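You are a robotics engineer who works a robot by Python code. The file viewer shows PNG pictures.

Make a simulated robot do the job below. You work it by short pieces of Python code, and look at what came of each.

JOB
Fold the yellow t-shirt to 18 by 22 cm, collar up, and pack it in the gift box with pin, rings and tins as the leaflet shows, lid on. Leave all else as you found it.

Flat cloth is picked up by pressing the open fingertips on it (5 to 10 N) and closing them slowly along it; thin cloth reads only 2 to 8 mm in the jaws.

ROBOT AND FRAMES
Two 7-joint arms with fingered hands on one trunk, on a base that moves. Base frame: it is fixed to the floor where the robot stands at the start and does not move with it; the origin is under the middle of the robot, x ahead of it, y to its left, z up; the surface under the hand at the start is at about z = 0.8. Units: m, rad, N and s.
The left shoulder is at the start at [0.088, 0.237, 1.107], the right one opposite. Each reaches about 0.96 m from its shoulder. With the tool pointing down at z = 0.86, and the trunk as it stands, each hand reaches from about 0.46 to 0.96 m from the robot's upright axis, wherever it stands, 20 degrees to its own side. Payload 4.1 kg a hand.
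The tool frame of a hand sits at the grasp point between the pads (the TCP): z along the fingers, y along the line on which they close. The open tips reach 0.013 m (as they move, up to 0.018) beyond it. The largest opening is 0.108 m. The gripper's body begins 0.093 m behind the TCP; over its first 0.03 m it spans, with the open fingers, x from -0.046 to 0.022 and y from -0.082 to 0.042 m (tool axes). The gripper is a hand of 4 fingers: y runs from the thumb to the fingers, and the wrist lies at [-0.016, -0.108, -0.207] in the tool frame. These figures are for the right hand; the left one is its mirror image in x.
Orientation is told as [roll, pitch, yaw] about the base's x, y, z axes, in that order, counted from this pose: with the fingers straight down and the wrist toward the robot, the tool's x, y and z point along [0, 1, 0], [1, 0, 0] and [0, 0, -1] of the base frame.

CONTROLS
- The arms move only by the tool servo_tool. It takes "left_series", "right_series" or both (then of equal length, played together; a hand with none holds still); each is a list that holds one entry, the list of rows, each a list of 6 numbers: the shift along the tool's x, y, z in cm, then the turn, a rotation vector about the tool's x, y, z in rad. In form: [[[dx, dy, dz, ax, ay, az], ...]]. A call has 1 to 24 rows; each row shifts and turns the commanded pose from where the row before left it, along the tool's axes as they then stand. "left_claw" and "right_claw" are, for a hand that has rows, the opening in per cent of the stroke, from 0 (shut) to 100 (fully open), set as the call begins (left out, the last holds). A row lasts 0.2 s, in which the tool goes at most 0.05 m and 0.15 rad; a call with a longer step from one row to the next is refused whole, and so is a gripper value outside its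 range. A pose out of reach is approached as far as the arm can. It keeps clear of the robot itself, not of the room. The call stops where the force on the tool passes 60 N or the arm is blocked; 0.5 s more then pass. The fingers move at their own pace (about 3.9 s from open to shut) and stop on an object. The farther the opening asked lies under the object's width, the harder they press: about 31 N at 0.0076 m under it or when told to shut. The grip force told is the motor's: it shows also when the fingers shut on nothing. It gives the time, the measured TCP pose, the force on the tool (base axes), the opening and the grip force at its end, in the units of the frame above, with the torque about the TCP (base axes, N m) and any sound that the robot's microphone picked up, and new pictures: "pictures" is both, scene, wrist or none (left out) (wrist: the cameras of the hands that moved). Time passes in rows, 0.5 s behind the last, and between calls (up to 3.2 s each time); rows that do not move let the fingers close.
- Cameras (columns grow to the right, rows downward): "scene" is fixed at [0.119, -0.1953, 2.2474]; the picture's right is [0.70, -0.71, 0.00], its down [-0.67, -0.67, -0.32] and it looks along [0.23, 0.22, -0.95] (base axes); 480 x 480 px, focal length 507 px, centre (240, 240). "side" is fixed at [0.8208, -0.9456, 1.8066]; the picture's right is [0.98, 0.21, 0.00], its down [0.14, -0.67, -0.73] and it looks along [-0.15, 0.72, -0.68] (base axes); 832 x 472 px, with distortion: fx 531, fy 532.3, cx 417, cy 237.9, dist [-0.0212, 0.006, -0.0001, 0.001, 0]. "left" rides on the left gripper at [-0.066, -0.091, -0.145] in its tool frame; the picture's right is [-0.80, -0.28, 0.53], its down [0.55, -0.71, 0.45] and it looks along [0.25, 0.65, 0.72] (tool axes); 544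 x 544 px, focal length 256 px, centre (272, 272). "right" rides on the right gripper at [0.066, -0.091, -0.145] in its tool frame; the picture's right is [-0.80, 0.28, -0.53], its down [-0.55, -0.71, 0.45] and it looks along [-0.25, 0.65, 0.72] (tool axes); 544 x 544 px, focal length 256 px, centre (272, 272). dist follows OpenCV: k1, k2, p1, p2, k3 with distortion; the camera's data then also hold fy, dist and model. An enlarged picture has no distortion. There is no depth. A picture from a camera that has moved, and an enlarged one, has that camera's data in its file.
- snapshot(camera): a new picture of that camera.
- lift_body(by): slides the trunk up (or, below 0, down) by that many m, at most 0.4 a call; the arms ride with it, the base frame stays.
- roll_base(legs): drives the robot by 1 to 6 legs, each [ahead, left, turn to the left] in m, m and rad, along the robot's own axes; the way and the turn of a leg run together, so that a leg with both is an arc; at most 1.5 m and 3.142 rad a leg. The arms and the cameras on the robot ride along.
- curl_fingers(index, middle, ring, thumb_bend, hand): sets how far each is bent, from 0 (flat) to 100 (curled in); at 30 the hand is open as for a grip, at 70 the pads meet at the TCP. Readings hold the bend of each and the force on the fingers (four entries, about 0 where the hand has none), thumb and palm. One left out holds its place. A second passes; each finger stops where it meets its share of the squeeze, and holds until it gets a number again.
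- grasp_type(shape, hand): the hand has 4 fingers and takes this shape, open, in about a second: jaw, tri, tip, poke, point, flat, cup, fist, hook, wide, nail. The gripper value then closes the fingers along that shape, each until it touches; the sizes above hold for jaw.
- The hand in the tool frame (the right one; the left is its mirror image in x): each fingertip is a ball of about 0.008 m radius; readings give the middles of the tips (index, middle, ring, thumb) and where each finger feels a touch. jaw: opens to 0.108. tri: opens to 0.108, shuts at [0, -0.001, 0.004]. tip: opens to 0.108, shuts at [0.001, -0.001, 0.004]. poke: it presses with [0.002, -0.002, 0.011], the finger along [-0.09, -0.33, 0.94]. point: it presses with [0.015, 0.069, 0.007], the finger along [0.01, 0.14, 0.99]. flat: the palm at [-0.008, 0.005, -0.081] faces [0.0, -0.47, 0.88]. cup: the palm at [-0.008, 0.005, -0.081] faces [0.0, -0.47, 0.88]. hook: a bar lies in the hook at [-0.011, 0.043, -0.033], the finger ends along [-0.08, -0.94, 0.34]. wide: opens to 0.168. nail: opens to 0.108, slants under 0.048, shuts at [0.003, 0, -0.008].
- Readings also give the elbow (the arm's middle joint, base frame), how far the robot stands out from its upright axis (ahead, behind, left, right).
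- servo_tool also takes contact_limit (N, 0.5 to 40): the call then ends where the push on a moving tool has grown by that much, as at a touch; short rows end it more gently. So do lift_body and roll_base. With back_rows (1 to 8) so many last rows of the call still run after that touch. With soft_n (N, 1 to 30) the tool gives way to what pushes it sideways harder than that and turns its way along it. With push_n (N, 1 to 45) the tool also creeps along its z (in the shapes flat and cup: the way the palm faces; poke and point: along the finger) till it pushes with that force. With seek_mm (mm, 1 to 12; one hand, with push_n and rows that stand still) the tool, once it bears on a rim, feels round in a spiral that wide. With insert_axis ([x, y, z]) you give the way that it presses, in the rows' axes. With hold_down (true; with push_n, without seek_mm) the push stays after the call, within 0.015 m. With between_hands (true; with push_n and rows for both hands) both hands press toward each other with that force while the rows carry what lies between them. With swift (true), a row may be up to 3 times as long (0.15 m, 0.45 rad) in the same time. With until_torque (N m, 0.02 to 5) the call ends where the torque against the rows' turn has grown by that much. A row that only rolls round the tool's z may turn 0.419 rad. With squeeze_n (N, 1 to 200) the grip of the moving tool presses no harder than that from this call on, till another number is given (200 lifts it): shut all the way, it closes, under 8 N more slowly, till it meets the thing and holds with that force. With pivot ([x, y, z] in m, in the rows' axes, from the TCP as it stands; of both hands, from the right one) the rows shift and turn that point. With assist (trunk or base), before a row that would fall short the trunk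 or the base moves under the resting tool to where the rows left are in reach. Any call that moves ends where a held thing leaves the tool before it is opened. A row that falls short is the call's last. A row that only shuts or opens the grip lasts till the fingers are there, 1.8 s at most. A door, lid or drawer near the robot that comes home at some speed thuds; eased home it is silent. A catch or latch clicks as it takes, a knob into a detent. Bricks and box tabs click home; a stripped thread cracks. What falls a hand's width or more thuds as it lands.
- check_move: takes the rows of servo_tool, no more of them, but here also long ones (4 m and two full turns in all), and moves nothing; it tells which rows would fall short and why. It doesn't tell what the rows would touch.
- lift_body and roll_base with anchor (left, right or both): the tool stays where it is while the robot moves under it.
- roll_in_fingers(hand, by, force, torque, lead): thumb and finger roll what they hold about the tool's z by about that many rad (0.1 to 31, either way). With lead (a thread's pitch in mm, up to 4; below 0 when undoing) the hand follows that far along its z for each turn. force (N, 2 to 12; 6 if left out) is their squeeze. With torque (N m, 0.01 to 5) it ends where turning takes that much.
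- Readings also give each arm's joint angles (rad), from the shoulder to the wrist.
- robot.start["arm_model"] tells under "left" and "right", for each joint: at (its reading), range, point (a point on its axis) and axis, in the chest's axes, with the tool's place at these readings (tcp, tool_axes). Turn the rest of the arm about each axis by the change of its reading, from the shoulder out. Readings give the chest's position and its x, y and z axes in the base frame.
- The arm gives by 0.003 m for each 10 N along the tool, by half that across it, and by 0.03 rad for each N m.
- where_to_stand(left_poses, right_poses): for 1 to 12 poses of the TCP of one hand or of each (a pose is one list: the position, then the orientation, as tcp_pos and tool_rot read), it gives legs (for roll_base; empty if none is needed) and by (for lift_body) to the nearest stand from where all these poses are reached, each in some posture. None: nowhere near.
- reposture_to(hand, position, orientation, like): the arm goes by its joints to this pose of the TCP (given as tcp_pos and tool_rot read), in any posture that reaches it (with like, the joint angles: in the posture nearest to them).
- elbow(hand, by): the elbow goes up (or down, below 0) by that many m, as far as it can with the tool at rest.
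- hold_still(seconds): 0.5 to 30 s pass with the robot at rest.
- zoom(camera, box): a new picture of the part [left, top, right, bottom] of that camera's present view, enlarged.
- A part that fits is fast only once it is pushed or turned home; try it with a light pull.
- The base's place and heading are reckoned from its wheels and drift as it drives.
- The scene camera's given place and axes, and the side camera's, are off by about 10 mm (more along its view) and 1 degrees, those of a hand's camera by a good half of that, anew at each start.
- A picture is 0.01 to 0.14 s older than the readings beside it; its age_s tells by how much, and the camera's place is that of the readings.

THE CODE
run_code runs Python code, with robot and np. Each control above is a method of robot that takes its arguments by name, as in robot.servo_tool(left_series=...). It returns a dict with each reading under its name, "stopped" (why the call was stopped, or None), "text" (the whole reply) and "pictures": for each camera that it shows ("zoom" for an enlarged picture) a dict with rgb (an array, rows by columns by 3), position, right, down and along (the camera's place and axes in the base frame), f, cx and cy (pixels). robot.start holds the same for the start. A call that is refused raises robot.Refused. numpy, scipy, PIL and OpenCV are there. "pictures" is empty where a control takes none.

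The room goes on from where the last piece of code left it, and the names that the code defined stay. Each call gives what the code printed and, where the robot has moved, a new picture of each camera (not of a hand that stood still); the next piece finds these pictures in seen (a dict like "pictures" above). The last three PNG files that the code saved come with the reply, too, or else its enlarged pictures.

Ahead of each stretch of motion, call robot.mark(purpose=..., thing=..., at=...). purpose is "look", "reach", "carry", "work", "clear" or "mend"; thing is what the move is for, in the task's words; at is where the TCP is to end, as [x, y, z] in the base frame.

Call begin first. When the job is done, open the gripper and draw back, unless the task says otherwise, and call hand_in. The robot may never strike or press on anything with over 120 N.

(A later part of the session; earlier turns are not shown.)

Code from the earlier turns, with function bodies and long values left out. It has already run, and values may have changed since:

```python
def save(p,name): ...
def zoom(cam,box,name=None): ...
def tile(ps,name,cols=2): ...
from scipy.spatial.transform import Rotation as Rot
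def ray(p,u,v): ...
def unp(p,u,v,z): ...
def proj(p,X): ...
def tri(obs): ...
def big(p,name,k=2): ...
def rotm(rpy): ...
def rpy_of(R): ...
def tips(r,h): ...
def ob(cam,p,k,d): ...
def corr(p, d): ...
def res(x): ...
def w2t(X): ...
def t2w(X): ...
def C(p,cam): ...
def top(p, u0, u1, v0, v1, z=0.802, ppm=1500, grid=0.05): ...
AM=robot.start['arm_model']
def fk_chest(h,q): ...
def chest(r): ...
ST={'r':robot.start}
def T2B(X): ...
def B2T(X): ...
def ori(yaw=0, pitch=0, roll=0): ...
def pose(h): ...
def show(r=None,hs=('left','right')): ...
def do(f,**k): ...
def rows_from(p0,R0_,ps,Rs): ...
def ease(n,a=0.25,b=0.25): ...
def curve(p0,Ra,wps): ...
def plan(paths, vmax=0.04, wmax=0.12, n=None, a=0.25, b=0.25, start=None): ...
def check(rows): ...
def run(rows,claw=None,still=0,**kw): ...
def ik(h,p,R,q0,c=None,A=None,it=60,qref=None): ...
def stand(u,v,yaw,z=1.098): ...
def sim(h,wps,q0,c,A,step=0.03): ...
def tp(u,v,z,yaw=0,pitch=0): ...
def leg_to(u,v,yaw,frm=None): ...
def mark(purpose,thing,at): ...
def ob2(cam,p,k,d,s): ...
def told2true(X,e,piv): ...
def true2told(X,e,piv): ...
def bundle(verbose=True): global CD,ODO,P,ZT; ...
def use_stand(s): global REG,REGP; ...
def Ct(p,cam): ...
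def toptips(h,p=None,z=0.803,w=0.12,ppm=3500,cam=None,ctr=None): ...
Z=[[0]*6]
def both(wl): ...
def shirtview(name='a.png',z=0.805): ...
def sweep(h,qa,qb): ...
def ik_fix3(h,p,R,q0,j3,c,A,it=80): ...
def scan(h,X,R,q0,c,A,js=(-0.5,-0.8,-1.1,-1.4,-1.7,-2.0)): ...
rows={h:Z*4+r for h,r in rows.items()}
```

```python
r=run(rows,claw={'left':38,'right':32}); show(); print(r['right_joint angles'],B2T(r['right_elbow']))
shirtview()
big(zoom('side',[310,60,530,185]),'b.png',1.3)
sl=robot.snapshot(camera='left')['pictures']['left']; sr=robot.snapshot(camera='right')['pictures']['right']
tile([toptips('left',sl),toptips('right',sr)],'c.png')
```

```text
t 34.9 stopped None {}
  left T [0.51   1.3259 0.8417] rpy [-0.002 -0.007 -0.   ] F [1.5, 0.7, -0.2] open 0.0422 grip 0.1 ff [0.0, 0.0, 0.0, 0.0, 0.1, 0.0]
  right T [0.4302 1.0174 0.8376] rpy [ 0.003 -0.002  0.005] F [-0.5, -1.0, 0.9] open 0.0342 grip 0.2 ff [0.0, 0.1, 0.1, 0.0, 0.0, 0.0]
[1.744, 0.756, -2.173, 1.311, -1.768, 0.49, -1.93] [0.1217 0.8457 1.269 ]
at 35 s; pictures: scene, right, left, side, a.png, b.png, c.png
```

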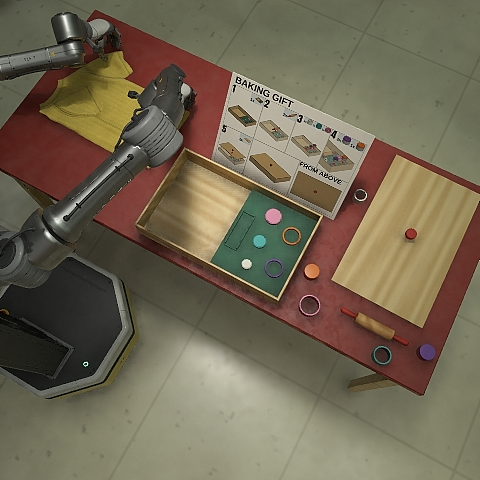

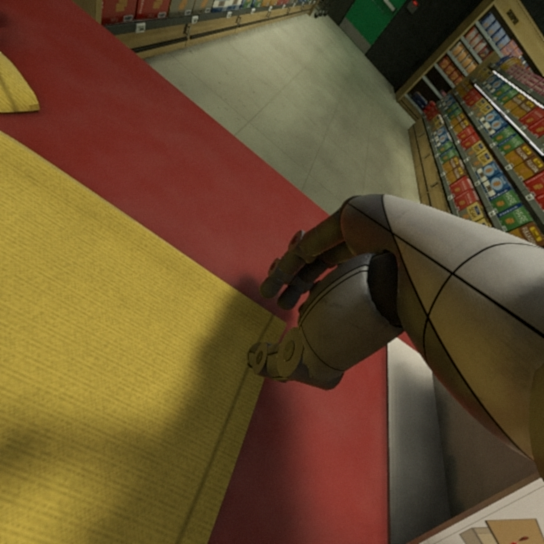

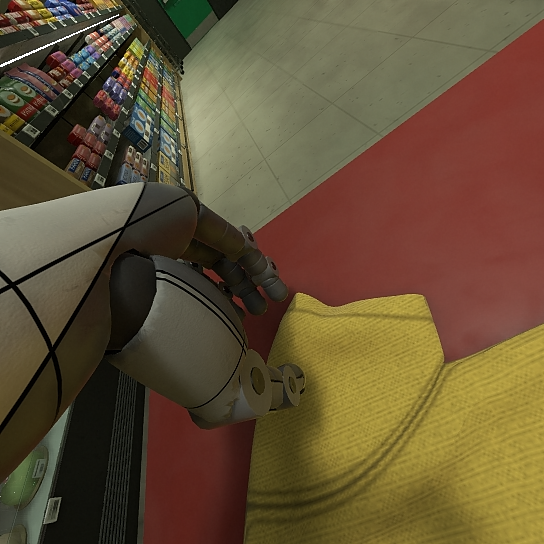

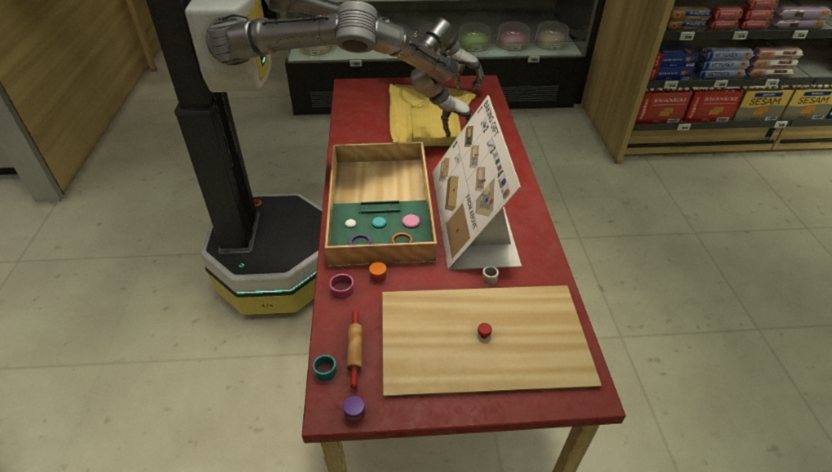

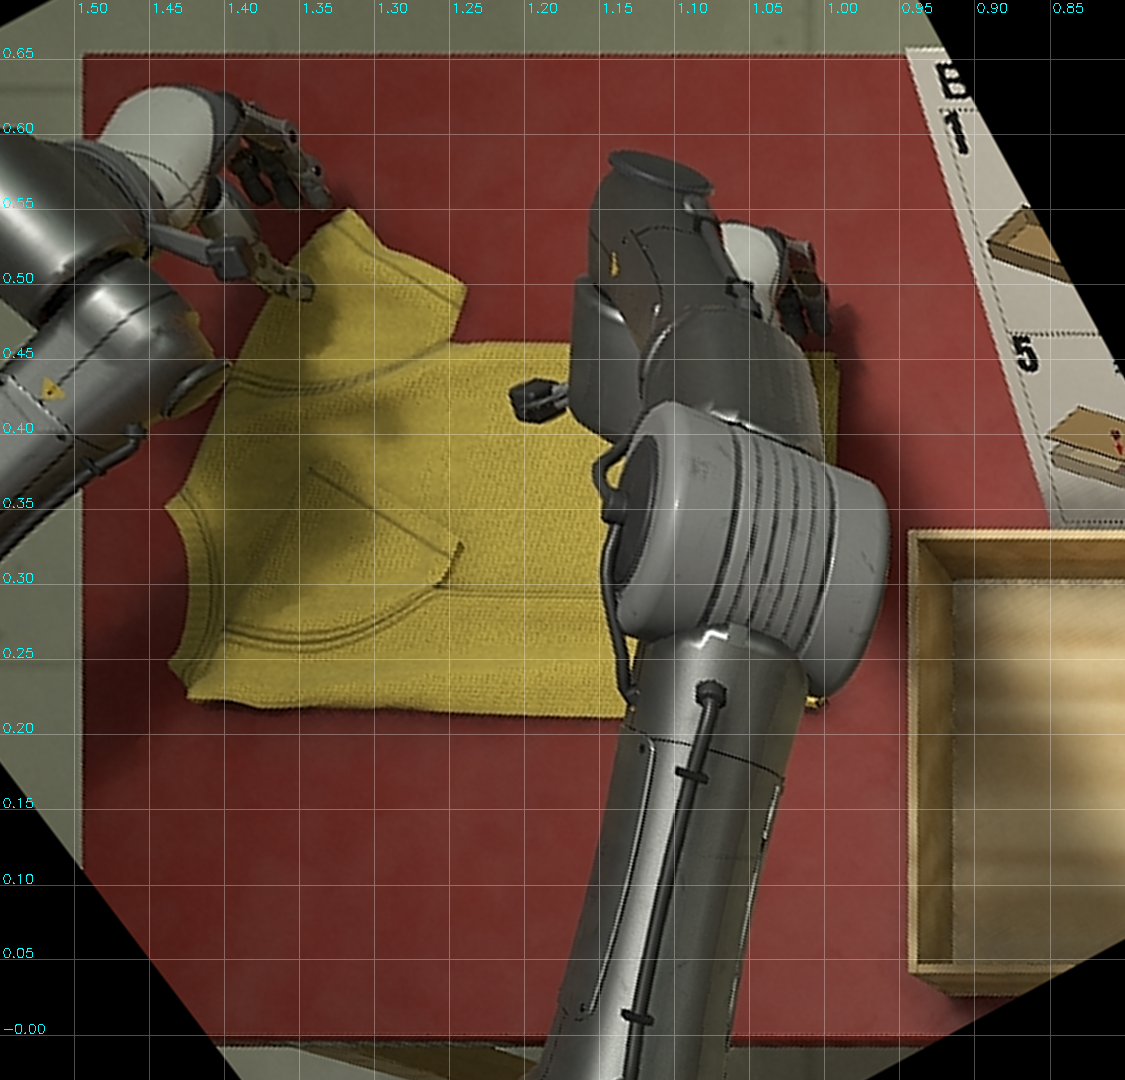

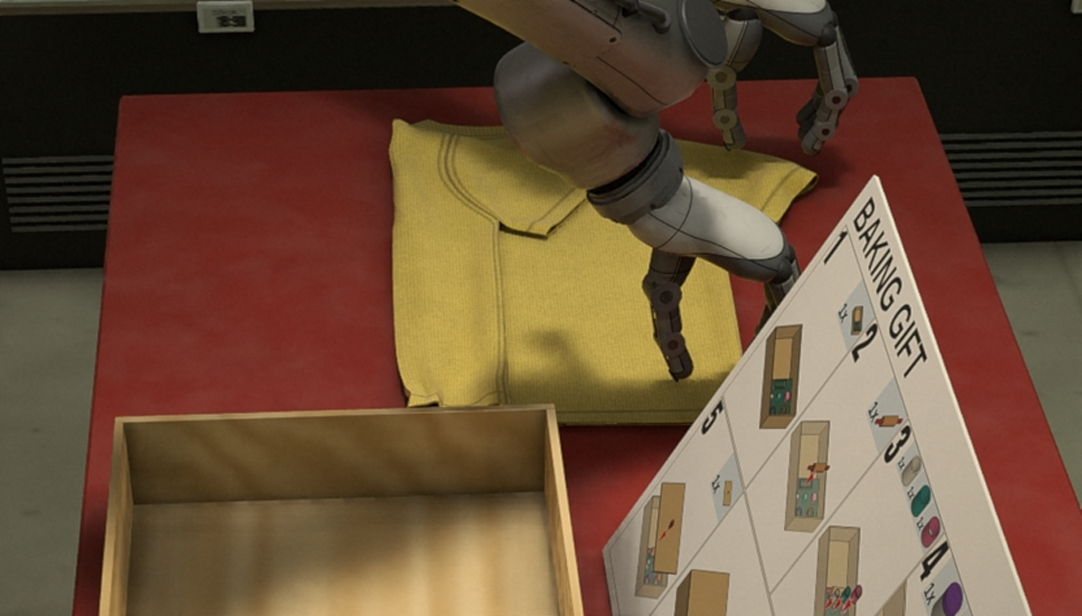

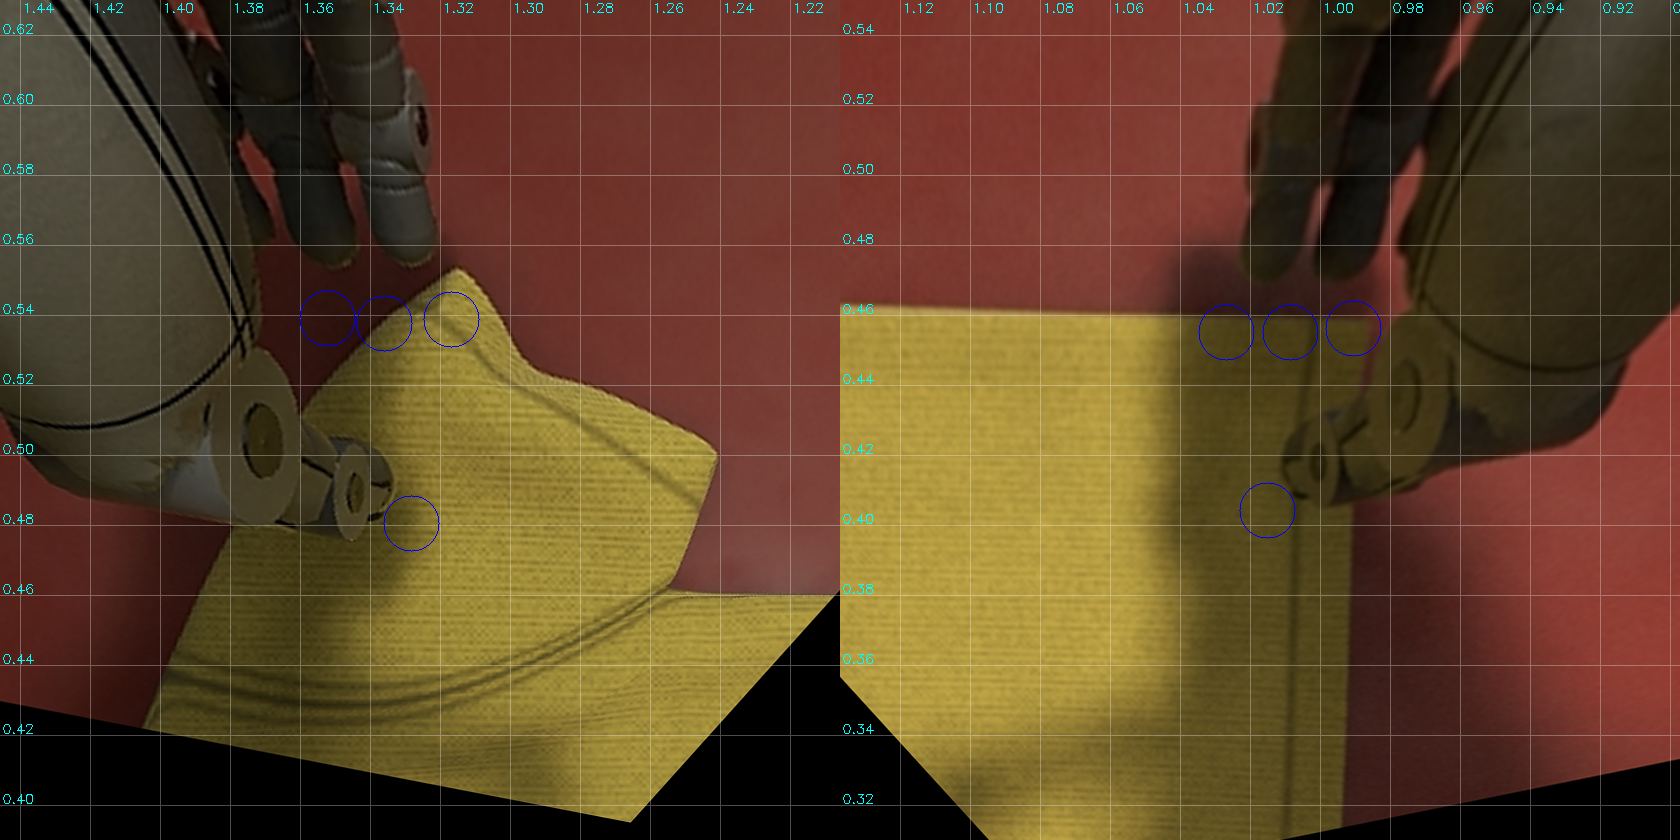

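```python
mark('reach','yellow t-shirt',T2B([0.510,1.321,0.815]))
rows,_=plan({'left':[(T2B([0.510,1.321,0.8165]),ori())],'right':[(T2B([0.430,1.0174,0.8160]),ori())]},n=3)
r=run(rows,still=6,push_n=7); show()
r=run({'left':Z*9,'right':Z*9},claw=0,push_n=7); show()
shirtview()
tile([zoom('left',[230,230,410,410]),zoom('right',[150,230,330,410])],'b.png')
```

```text
t 37.0 stopped None {}
  left T [0.5104 1.3213 0.8155] rpy [ 0.002  0.002 -0.   ] F [-0.3, 3.7, 5.8] open 0.0406 grip 0.1 ff [0.0, 0.0, 0.0, 0.0, 0.0, 0.0]
  right T [0.4293 1.0174 0.8145] rpy [ 0.003 -0.002  0.005] F [-0.4, 0.3, 2.9] open 0.0342 grip 0.0 ff [0.0, 0.0, 0.0, 0.0, 0.1, 0.1]
t 41.1 stopped None {}
  left T [0.5097 1.3213 0.8151] rpy [0.002 0.005 0.002] F [-1.9, 3.6, 7.5] open 0.0 grip 30.8 ff [0.0, 0.0, 0.0, 0.0, 0.0, 0.0]
  right T [0.429  1.0178 0.8143] rpy [ 0.005 -0.002  0.005] F [-0.5, 0.2, 6.8] open 0.0 grip 30.7 ff [0.1, 0.0, 0.1, 0.1, 0.0, 0.0]
at 41 s; pictures: scene, right, left, side, a.png, b.png
```

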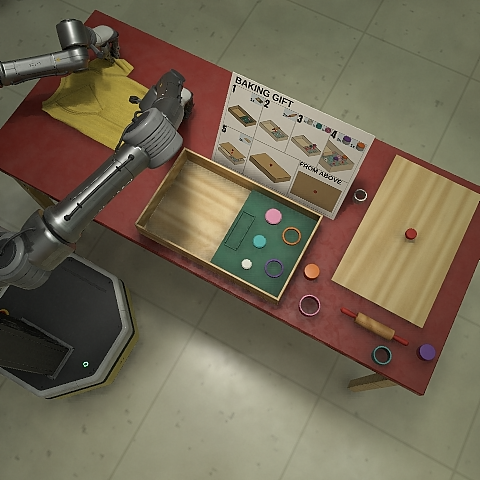

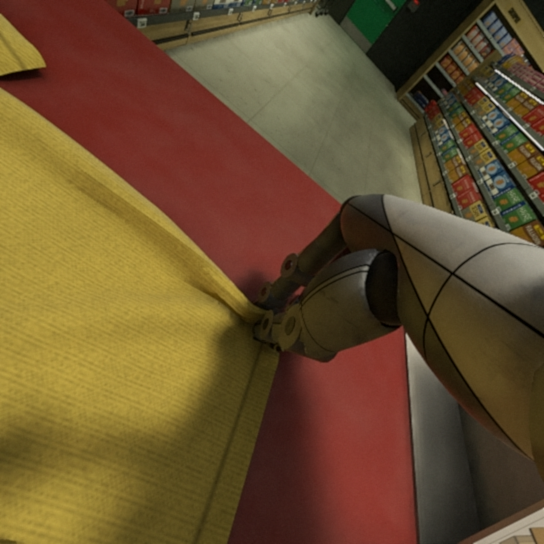

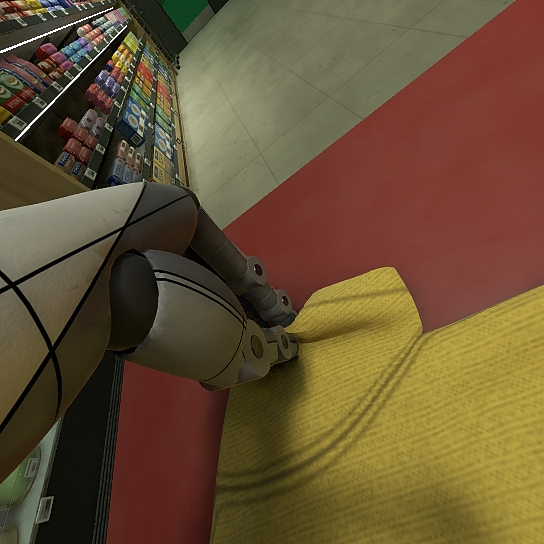

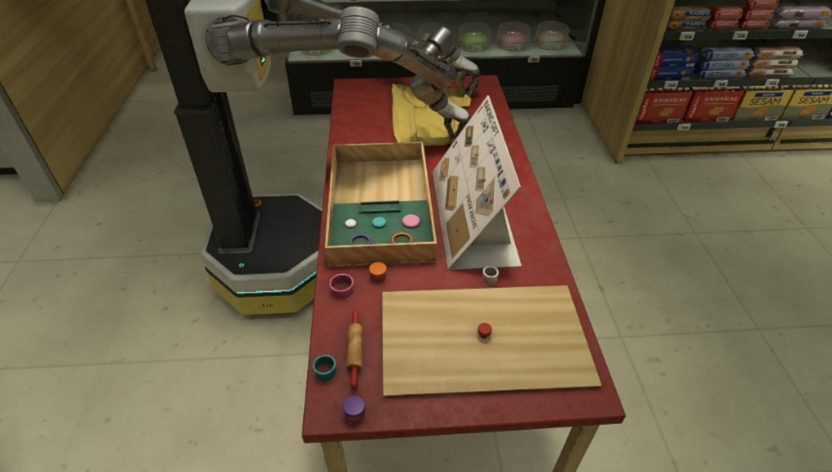

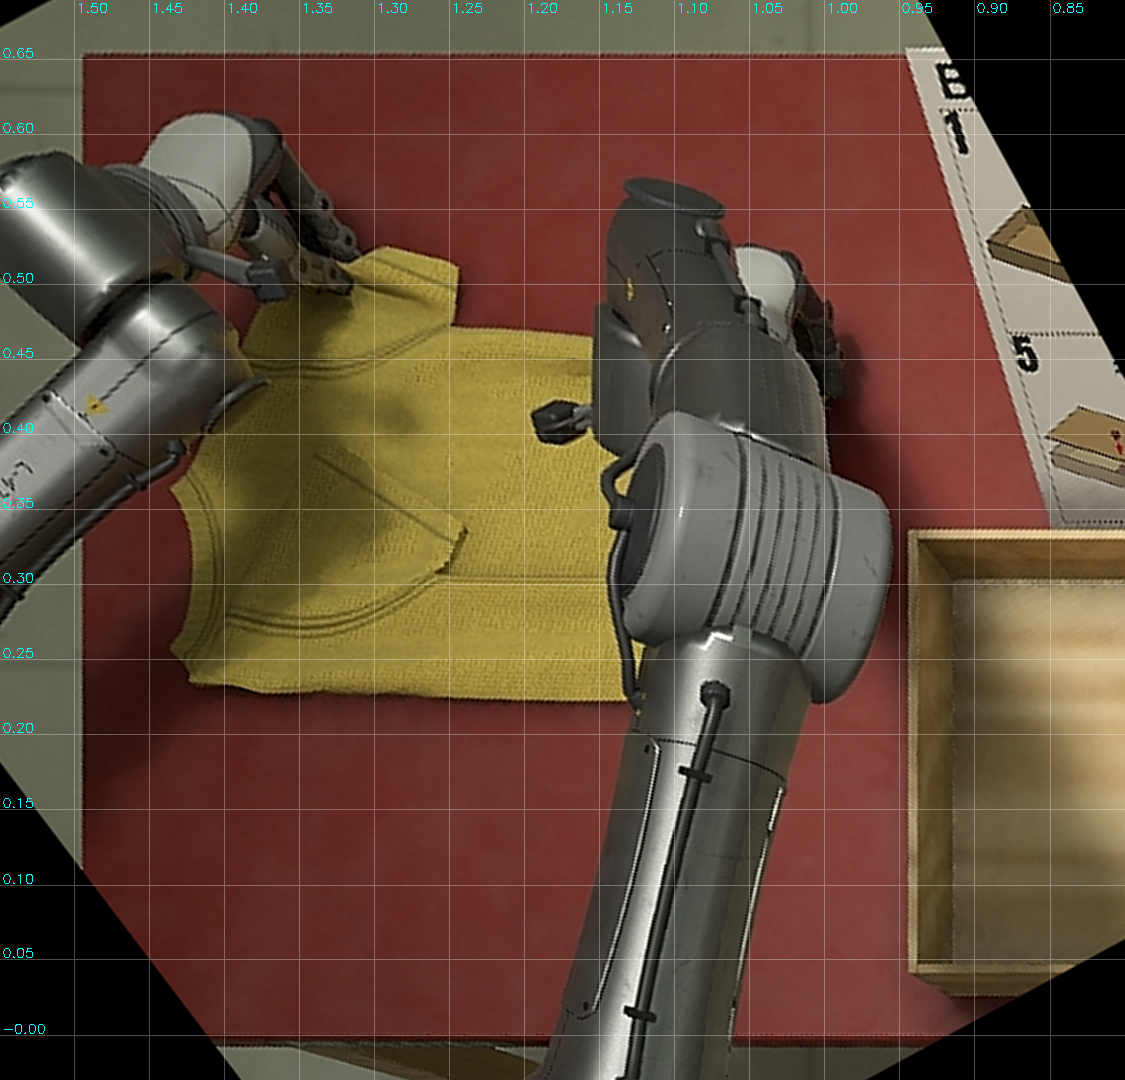

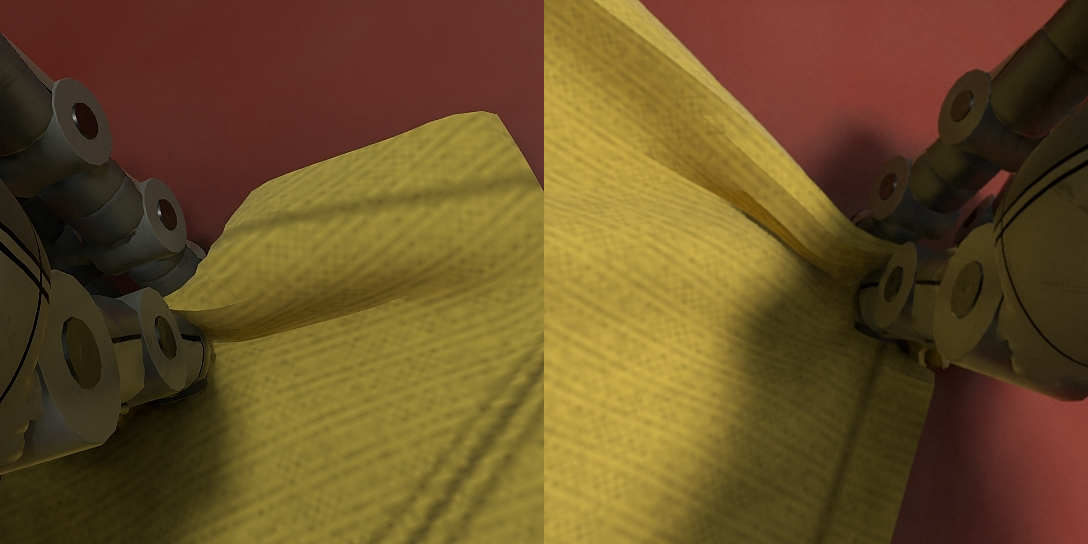

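```python
def arc(u0,u1,z0,z1,hh,v,p1,n=6):
    o=[]
    for s in np.arange(1,n+1)/n:
        a=np.pi*s
        o.append((T2B([(u0+u1)/2+(u0-u1)/2*np.cos(a),v,z0+(z1-z0)*s+hh*np.sin(a)]),ori(0,p1*s)))
    return o
rows,tr=plan({'left':arc(0.5097,0.312,0.815,0.829,0.072,1.321,0.3),'right':arc(0.429,0.374,0.8143,0.825,0.022,1.0178,0.3)},n=16)
check(rows)
mark('work','yellow t-shirt',T2B([0.312,1.321,0.829]))
r=run(rows,still=1); show()
shirtview()
big(zoom('side',[310,60,530,185]),'b.png',1.3)
```

```text
['every row is in reach', 'left fingertips at the last pose, as now bent (base frame): [[0.44, 0.829, 0.823], [0.433, 0.848, 0.823], [0.427, 0.863, 0.826], [0.425, 0.833, 0.82]]', 'right fingertips at the last pose, as now bent (base frame): [[0.577, 0.573, 0.818], [0.58, 0.549, 0.819], [0.581, 0.535, 0.822], [0.569, 0.561, 0.817]]']
t 45.0 stopped None {}
  left T [0.312  1.3202 0.8265] rpy [-0.002 -0.295  0.007] F [0.2, 2.5, 3.6] open 0.0 grip 31.0 ff [0.0, 0.1, 0.0, 0.0, 0.0, 0.0]
  right T [0.3741 1.018  0.8224] rpy [-0.005 -0.298 -0.002] F [0.9, 0.2, 4.7] open 0.0 grip 30.9 ff [0.0, 0.0, 0.0, 0.0, 0.0, 0.1]
at 45 s; pictures: scene, right, left, side, a.png, b.png
```

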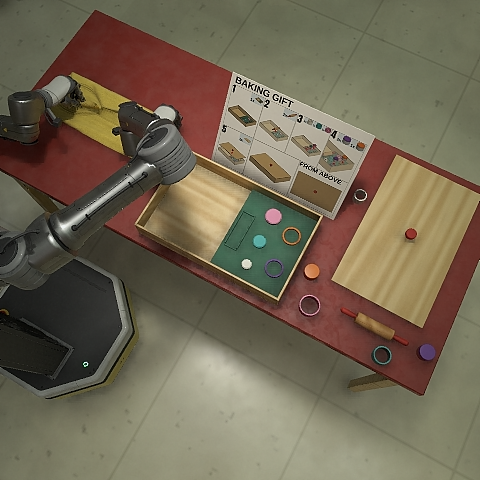

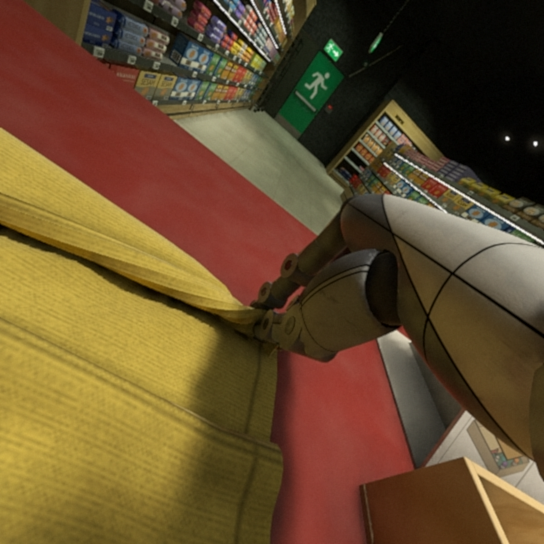

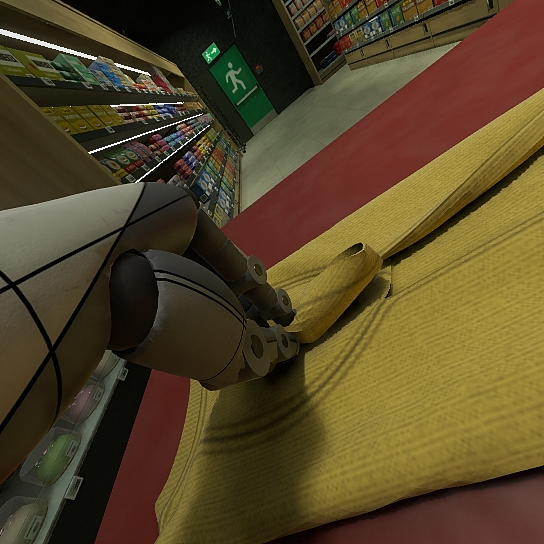

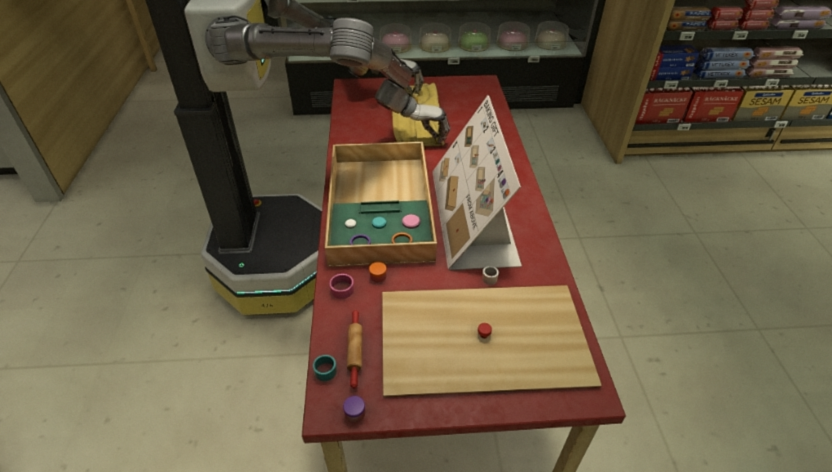

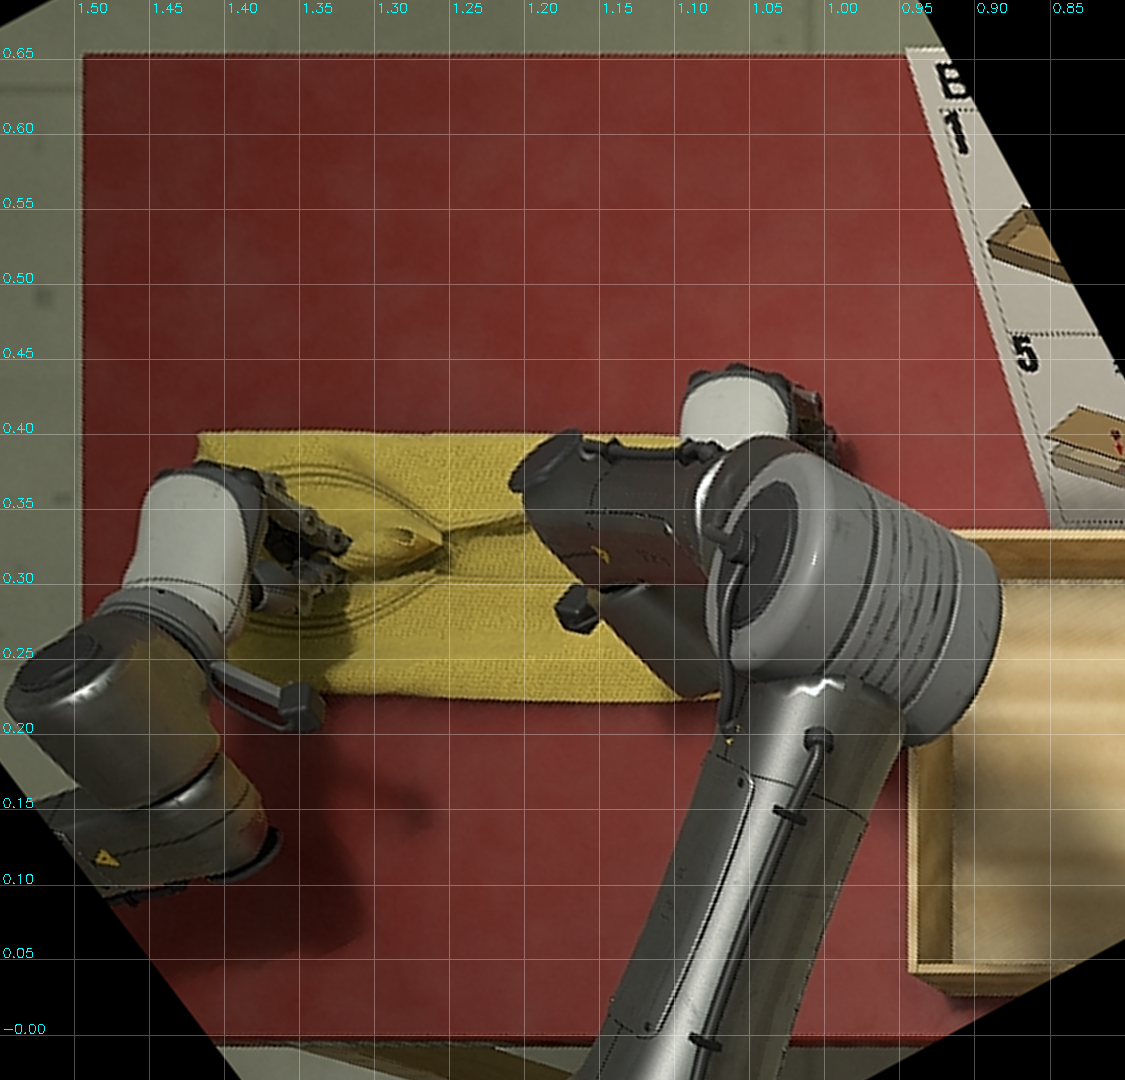

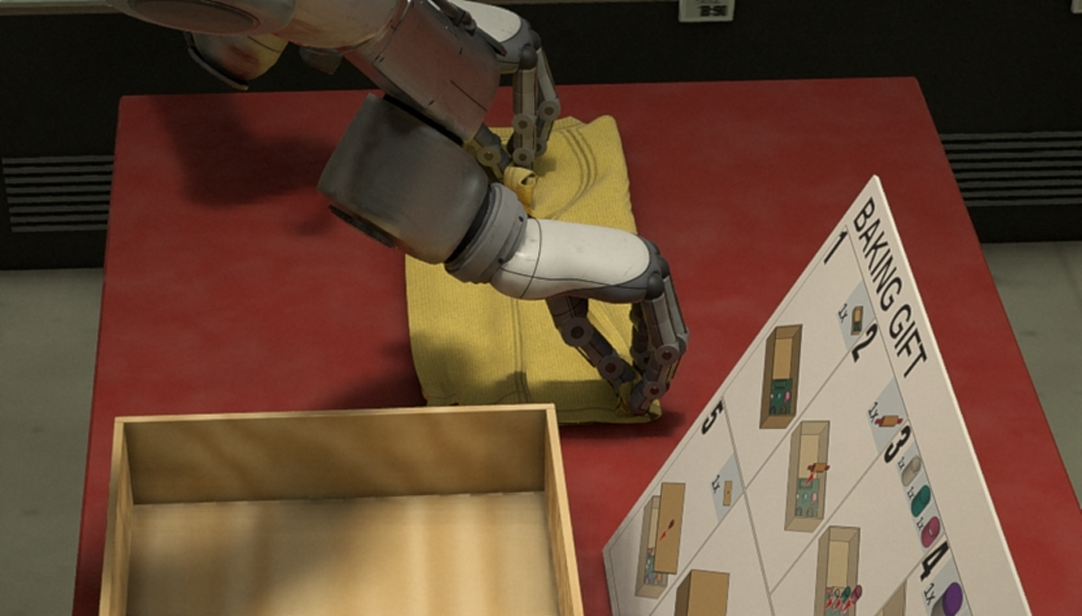

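```python
mark('clear','yellow t-shirt',T2B([0.315,1.321,0.842]))
rows,tr=plan({'left':[(T2B([0.315,1.321,0.842]),ori(0,0.15))],'right':[(T2B([0.377,1.0178,0.837]),ori(0,0.15))]},n=5)
rows={h:Z*3+r for h,r in rows.items()}
r=run(rows,claw=42); show()
tile([zoom('left',[200,190,440,430]),zoom('right',[100,190,340,430])],'a.png')
big(zoom('side',[360,70,480,155]),'b.png',1.3)
```

```text
t 48.0 stopped None {}
  left T [0.3152 1.321  0.8422] rpy [ 0.002 -0.155 -0.002] F [0.7, 3.5, 1.8] open 0.0458 grip 0.2 ff [0.0, 0.0, 0.1, 0.1, 0.0, 0.0]
  right T [0.3774 1.0179 0.8367] rpy [ 0.002 -0.155 -0.003] F [-0.8, -0.5, -0.2] open 0.0464 grip 0.0 ff [0.0, 0.1, 0.0, 0.0, 0.0, 0.0]
at 48 s; pictures: scene, right, left, side, a.png, b.png
```

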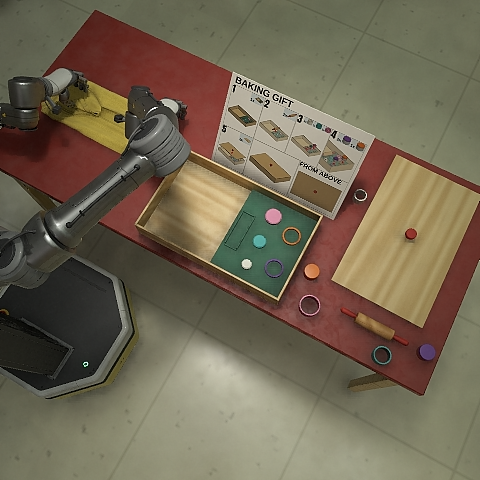

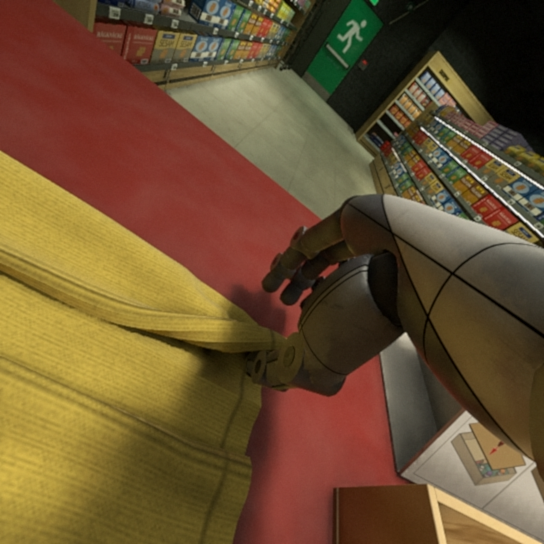

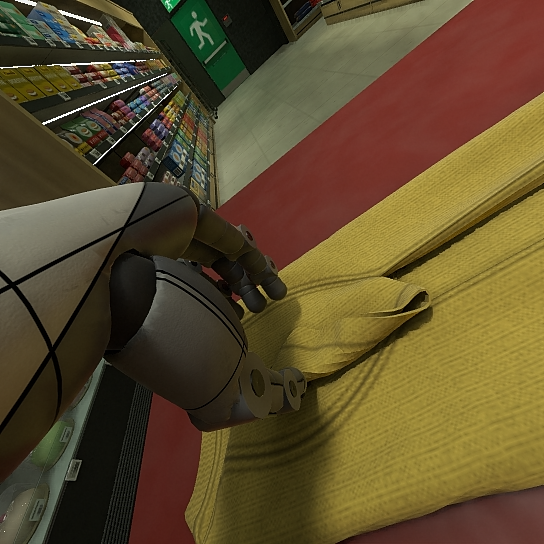

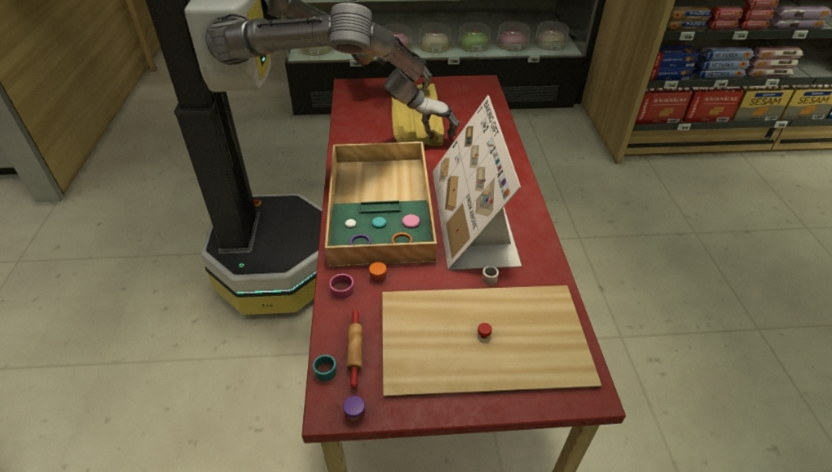

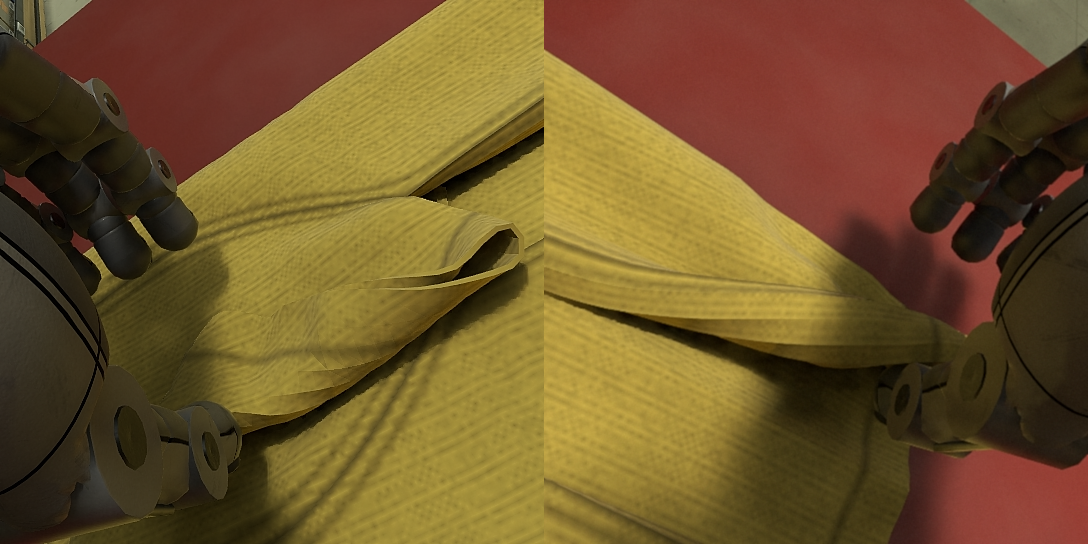

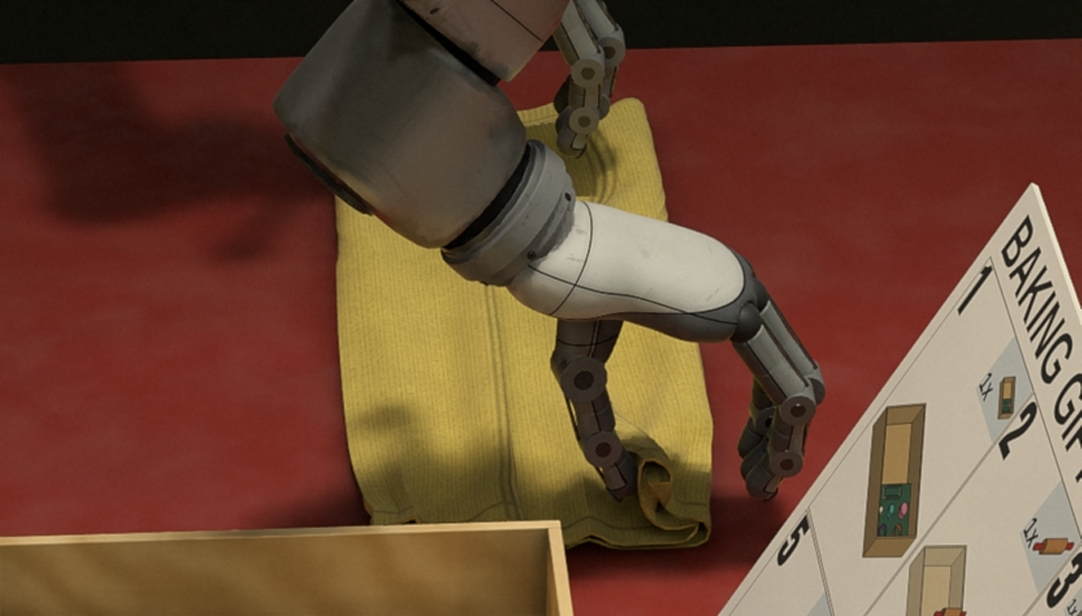

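```python
mark('clear','yellow t-shirt',T2B([0.30,1.39,0.98]))
rows,tr=plan({'left':[(T2B([0.28,1.321,0.842]),ori(0,0.1)),(T2B([0.245,1.323,0.845]),ori(0,0.05)),(T2B([0.245,1.345,0.90]),ori(0,0.0)),(T2B([0.30,1.39,0.98]),ori(-0.3,0))],
              'right':[(T2B([0.34,1.018,0.836]),ori(0,0.1)),(T2B([0.305,1.018,0.838]),ori(0,0.05)),(T2B([0.295,1.018,0.90]),ori(0,0.0)),(T2B([0.33,1.02,0.99]),ori(0.2,0))]},vmax=0.02)
print(len(rows['left'])); check(rows)
r=run(rows); show(); print(r['right_joint angles'],B2T(r['right_elbow']))
shirtview()
big(zoom('side',[360,70,480,155]),'b.png',1.3)
```

```text
14
['every row is in reach', 'left fingertips at the last pose, as now bent (base frame): [[0.432, 0.89, 0.976], [0.434, 0.909, 0.976], [0.434, 0.927, 0.979], [0.371, 0.904, 0.977]]', 'right fingertips at the last pose, as now bent (base frame): [[0.555, 0.574, 0.986], [0.563, 0.557, 0.986], [0.572, 0.541, 0.99], [0.506, 0.535, 0.987]]']
t 51.3 stopped None {}
  left T [0.3001 1.3901 0.9795] rpy [-0.002  0.003 -0.305] F [-0.1, 0.8, -0.3] open 0.0458 grip 0.1 ff [0.1, 0.0, 0.0, 0.0, 0.0, 0.0]
  right T [0.3307 1.0199 0.9901] rpy [0.002 0.003 0.201] F [-0.7, 1.0, -0.2] open 0.0462 grip 0.0 ff [0.0, 0.0, 0.0, 0.1, 0.0, 0.0]
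[2.032, 1.073, -2.138, 1.744, -1.651, 0.595, -2.171] [0.0361 0.7701 1.374 ]
at 51 s; pictures: scene, right, left, side, a.png, b.png
```

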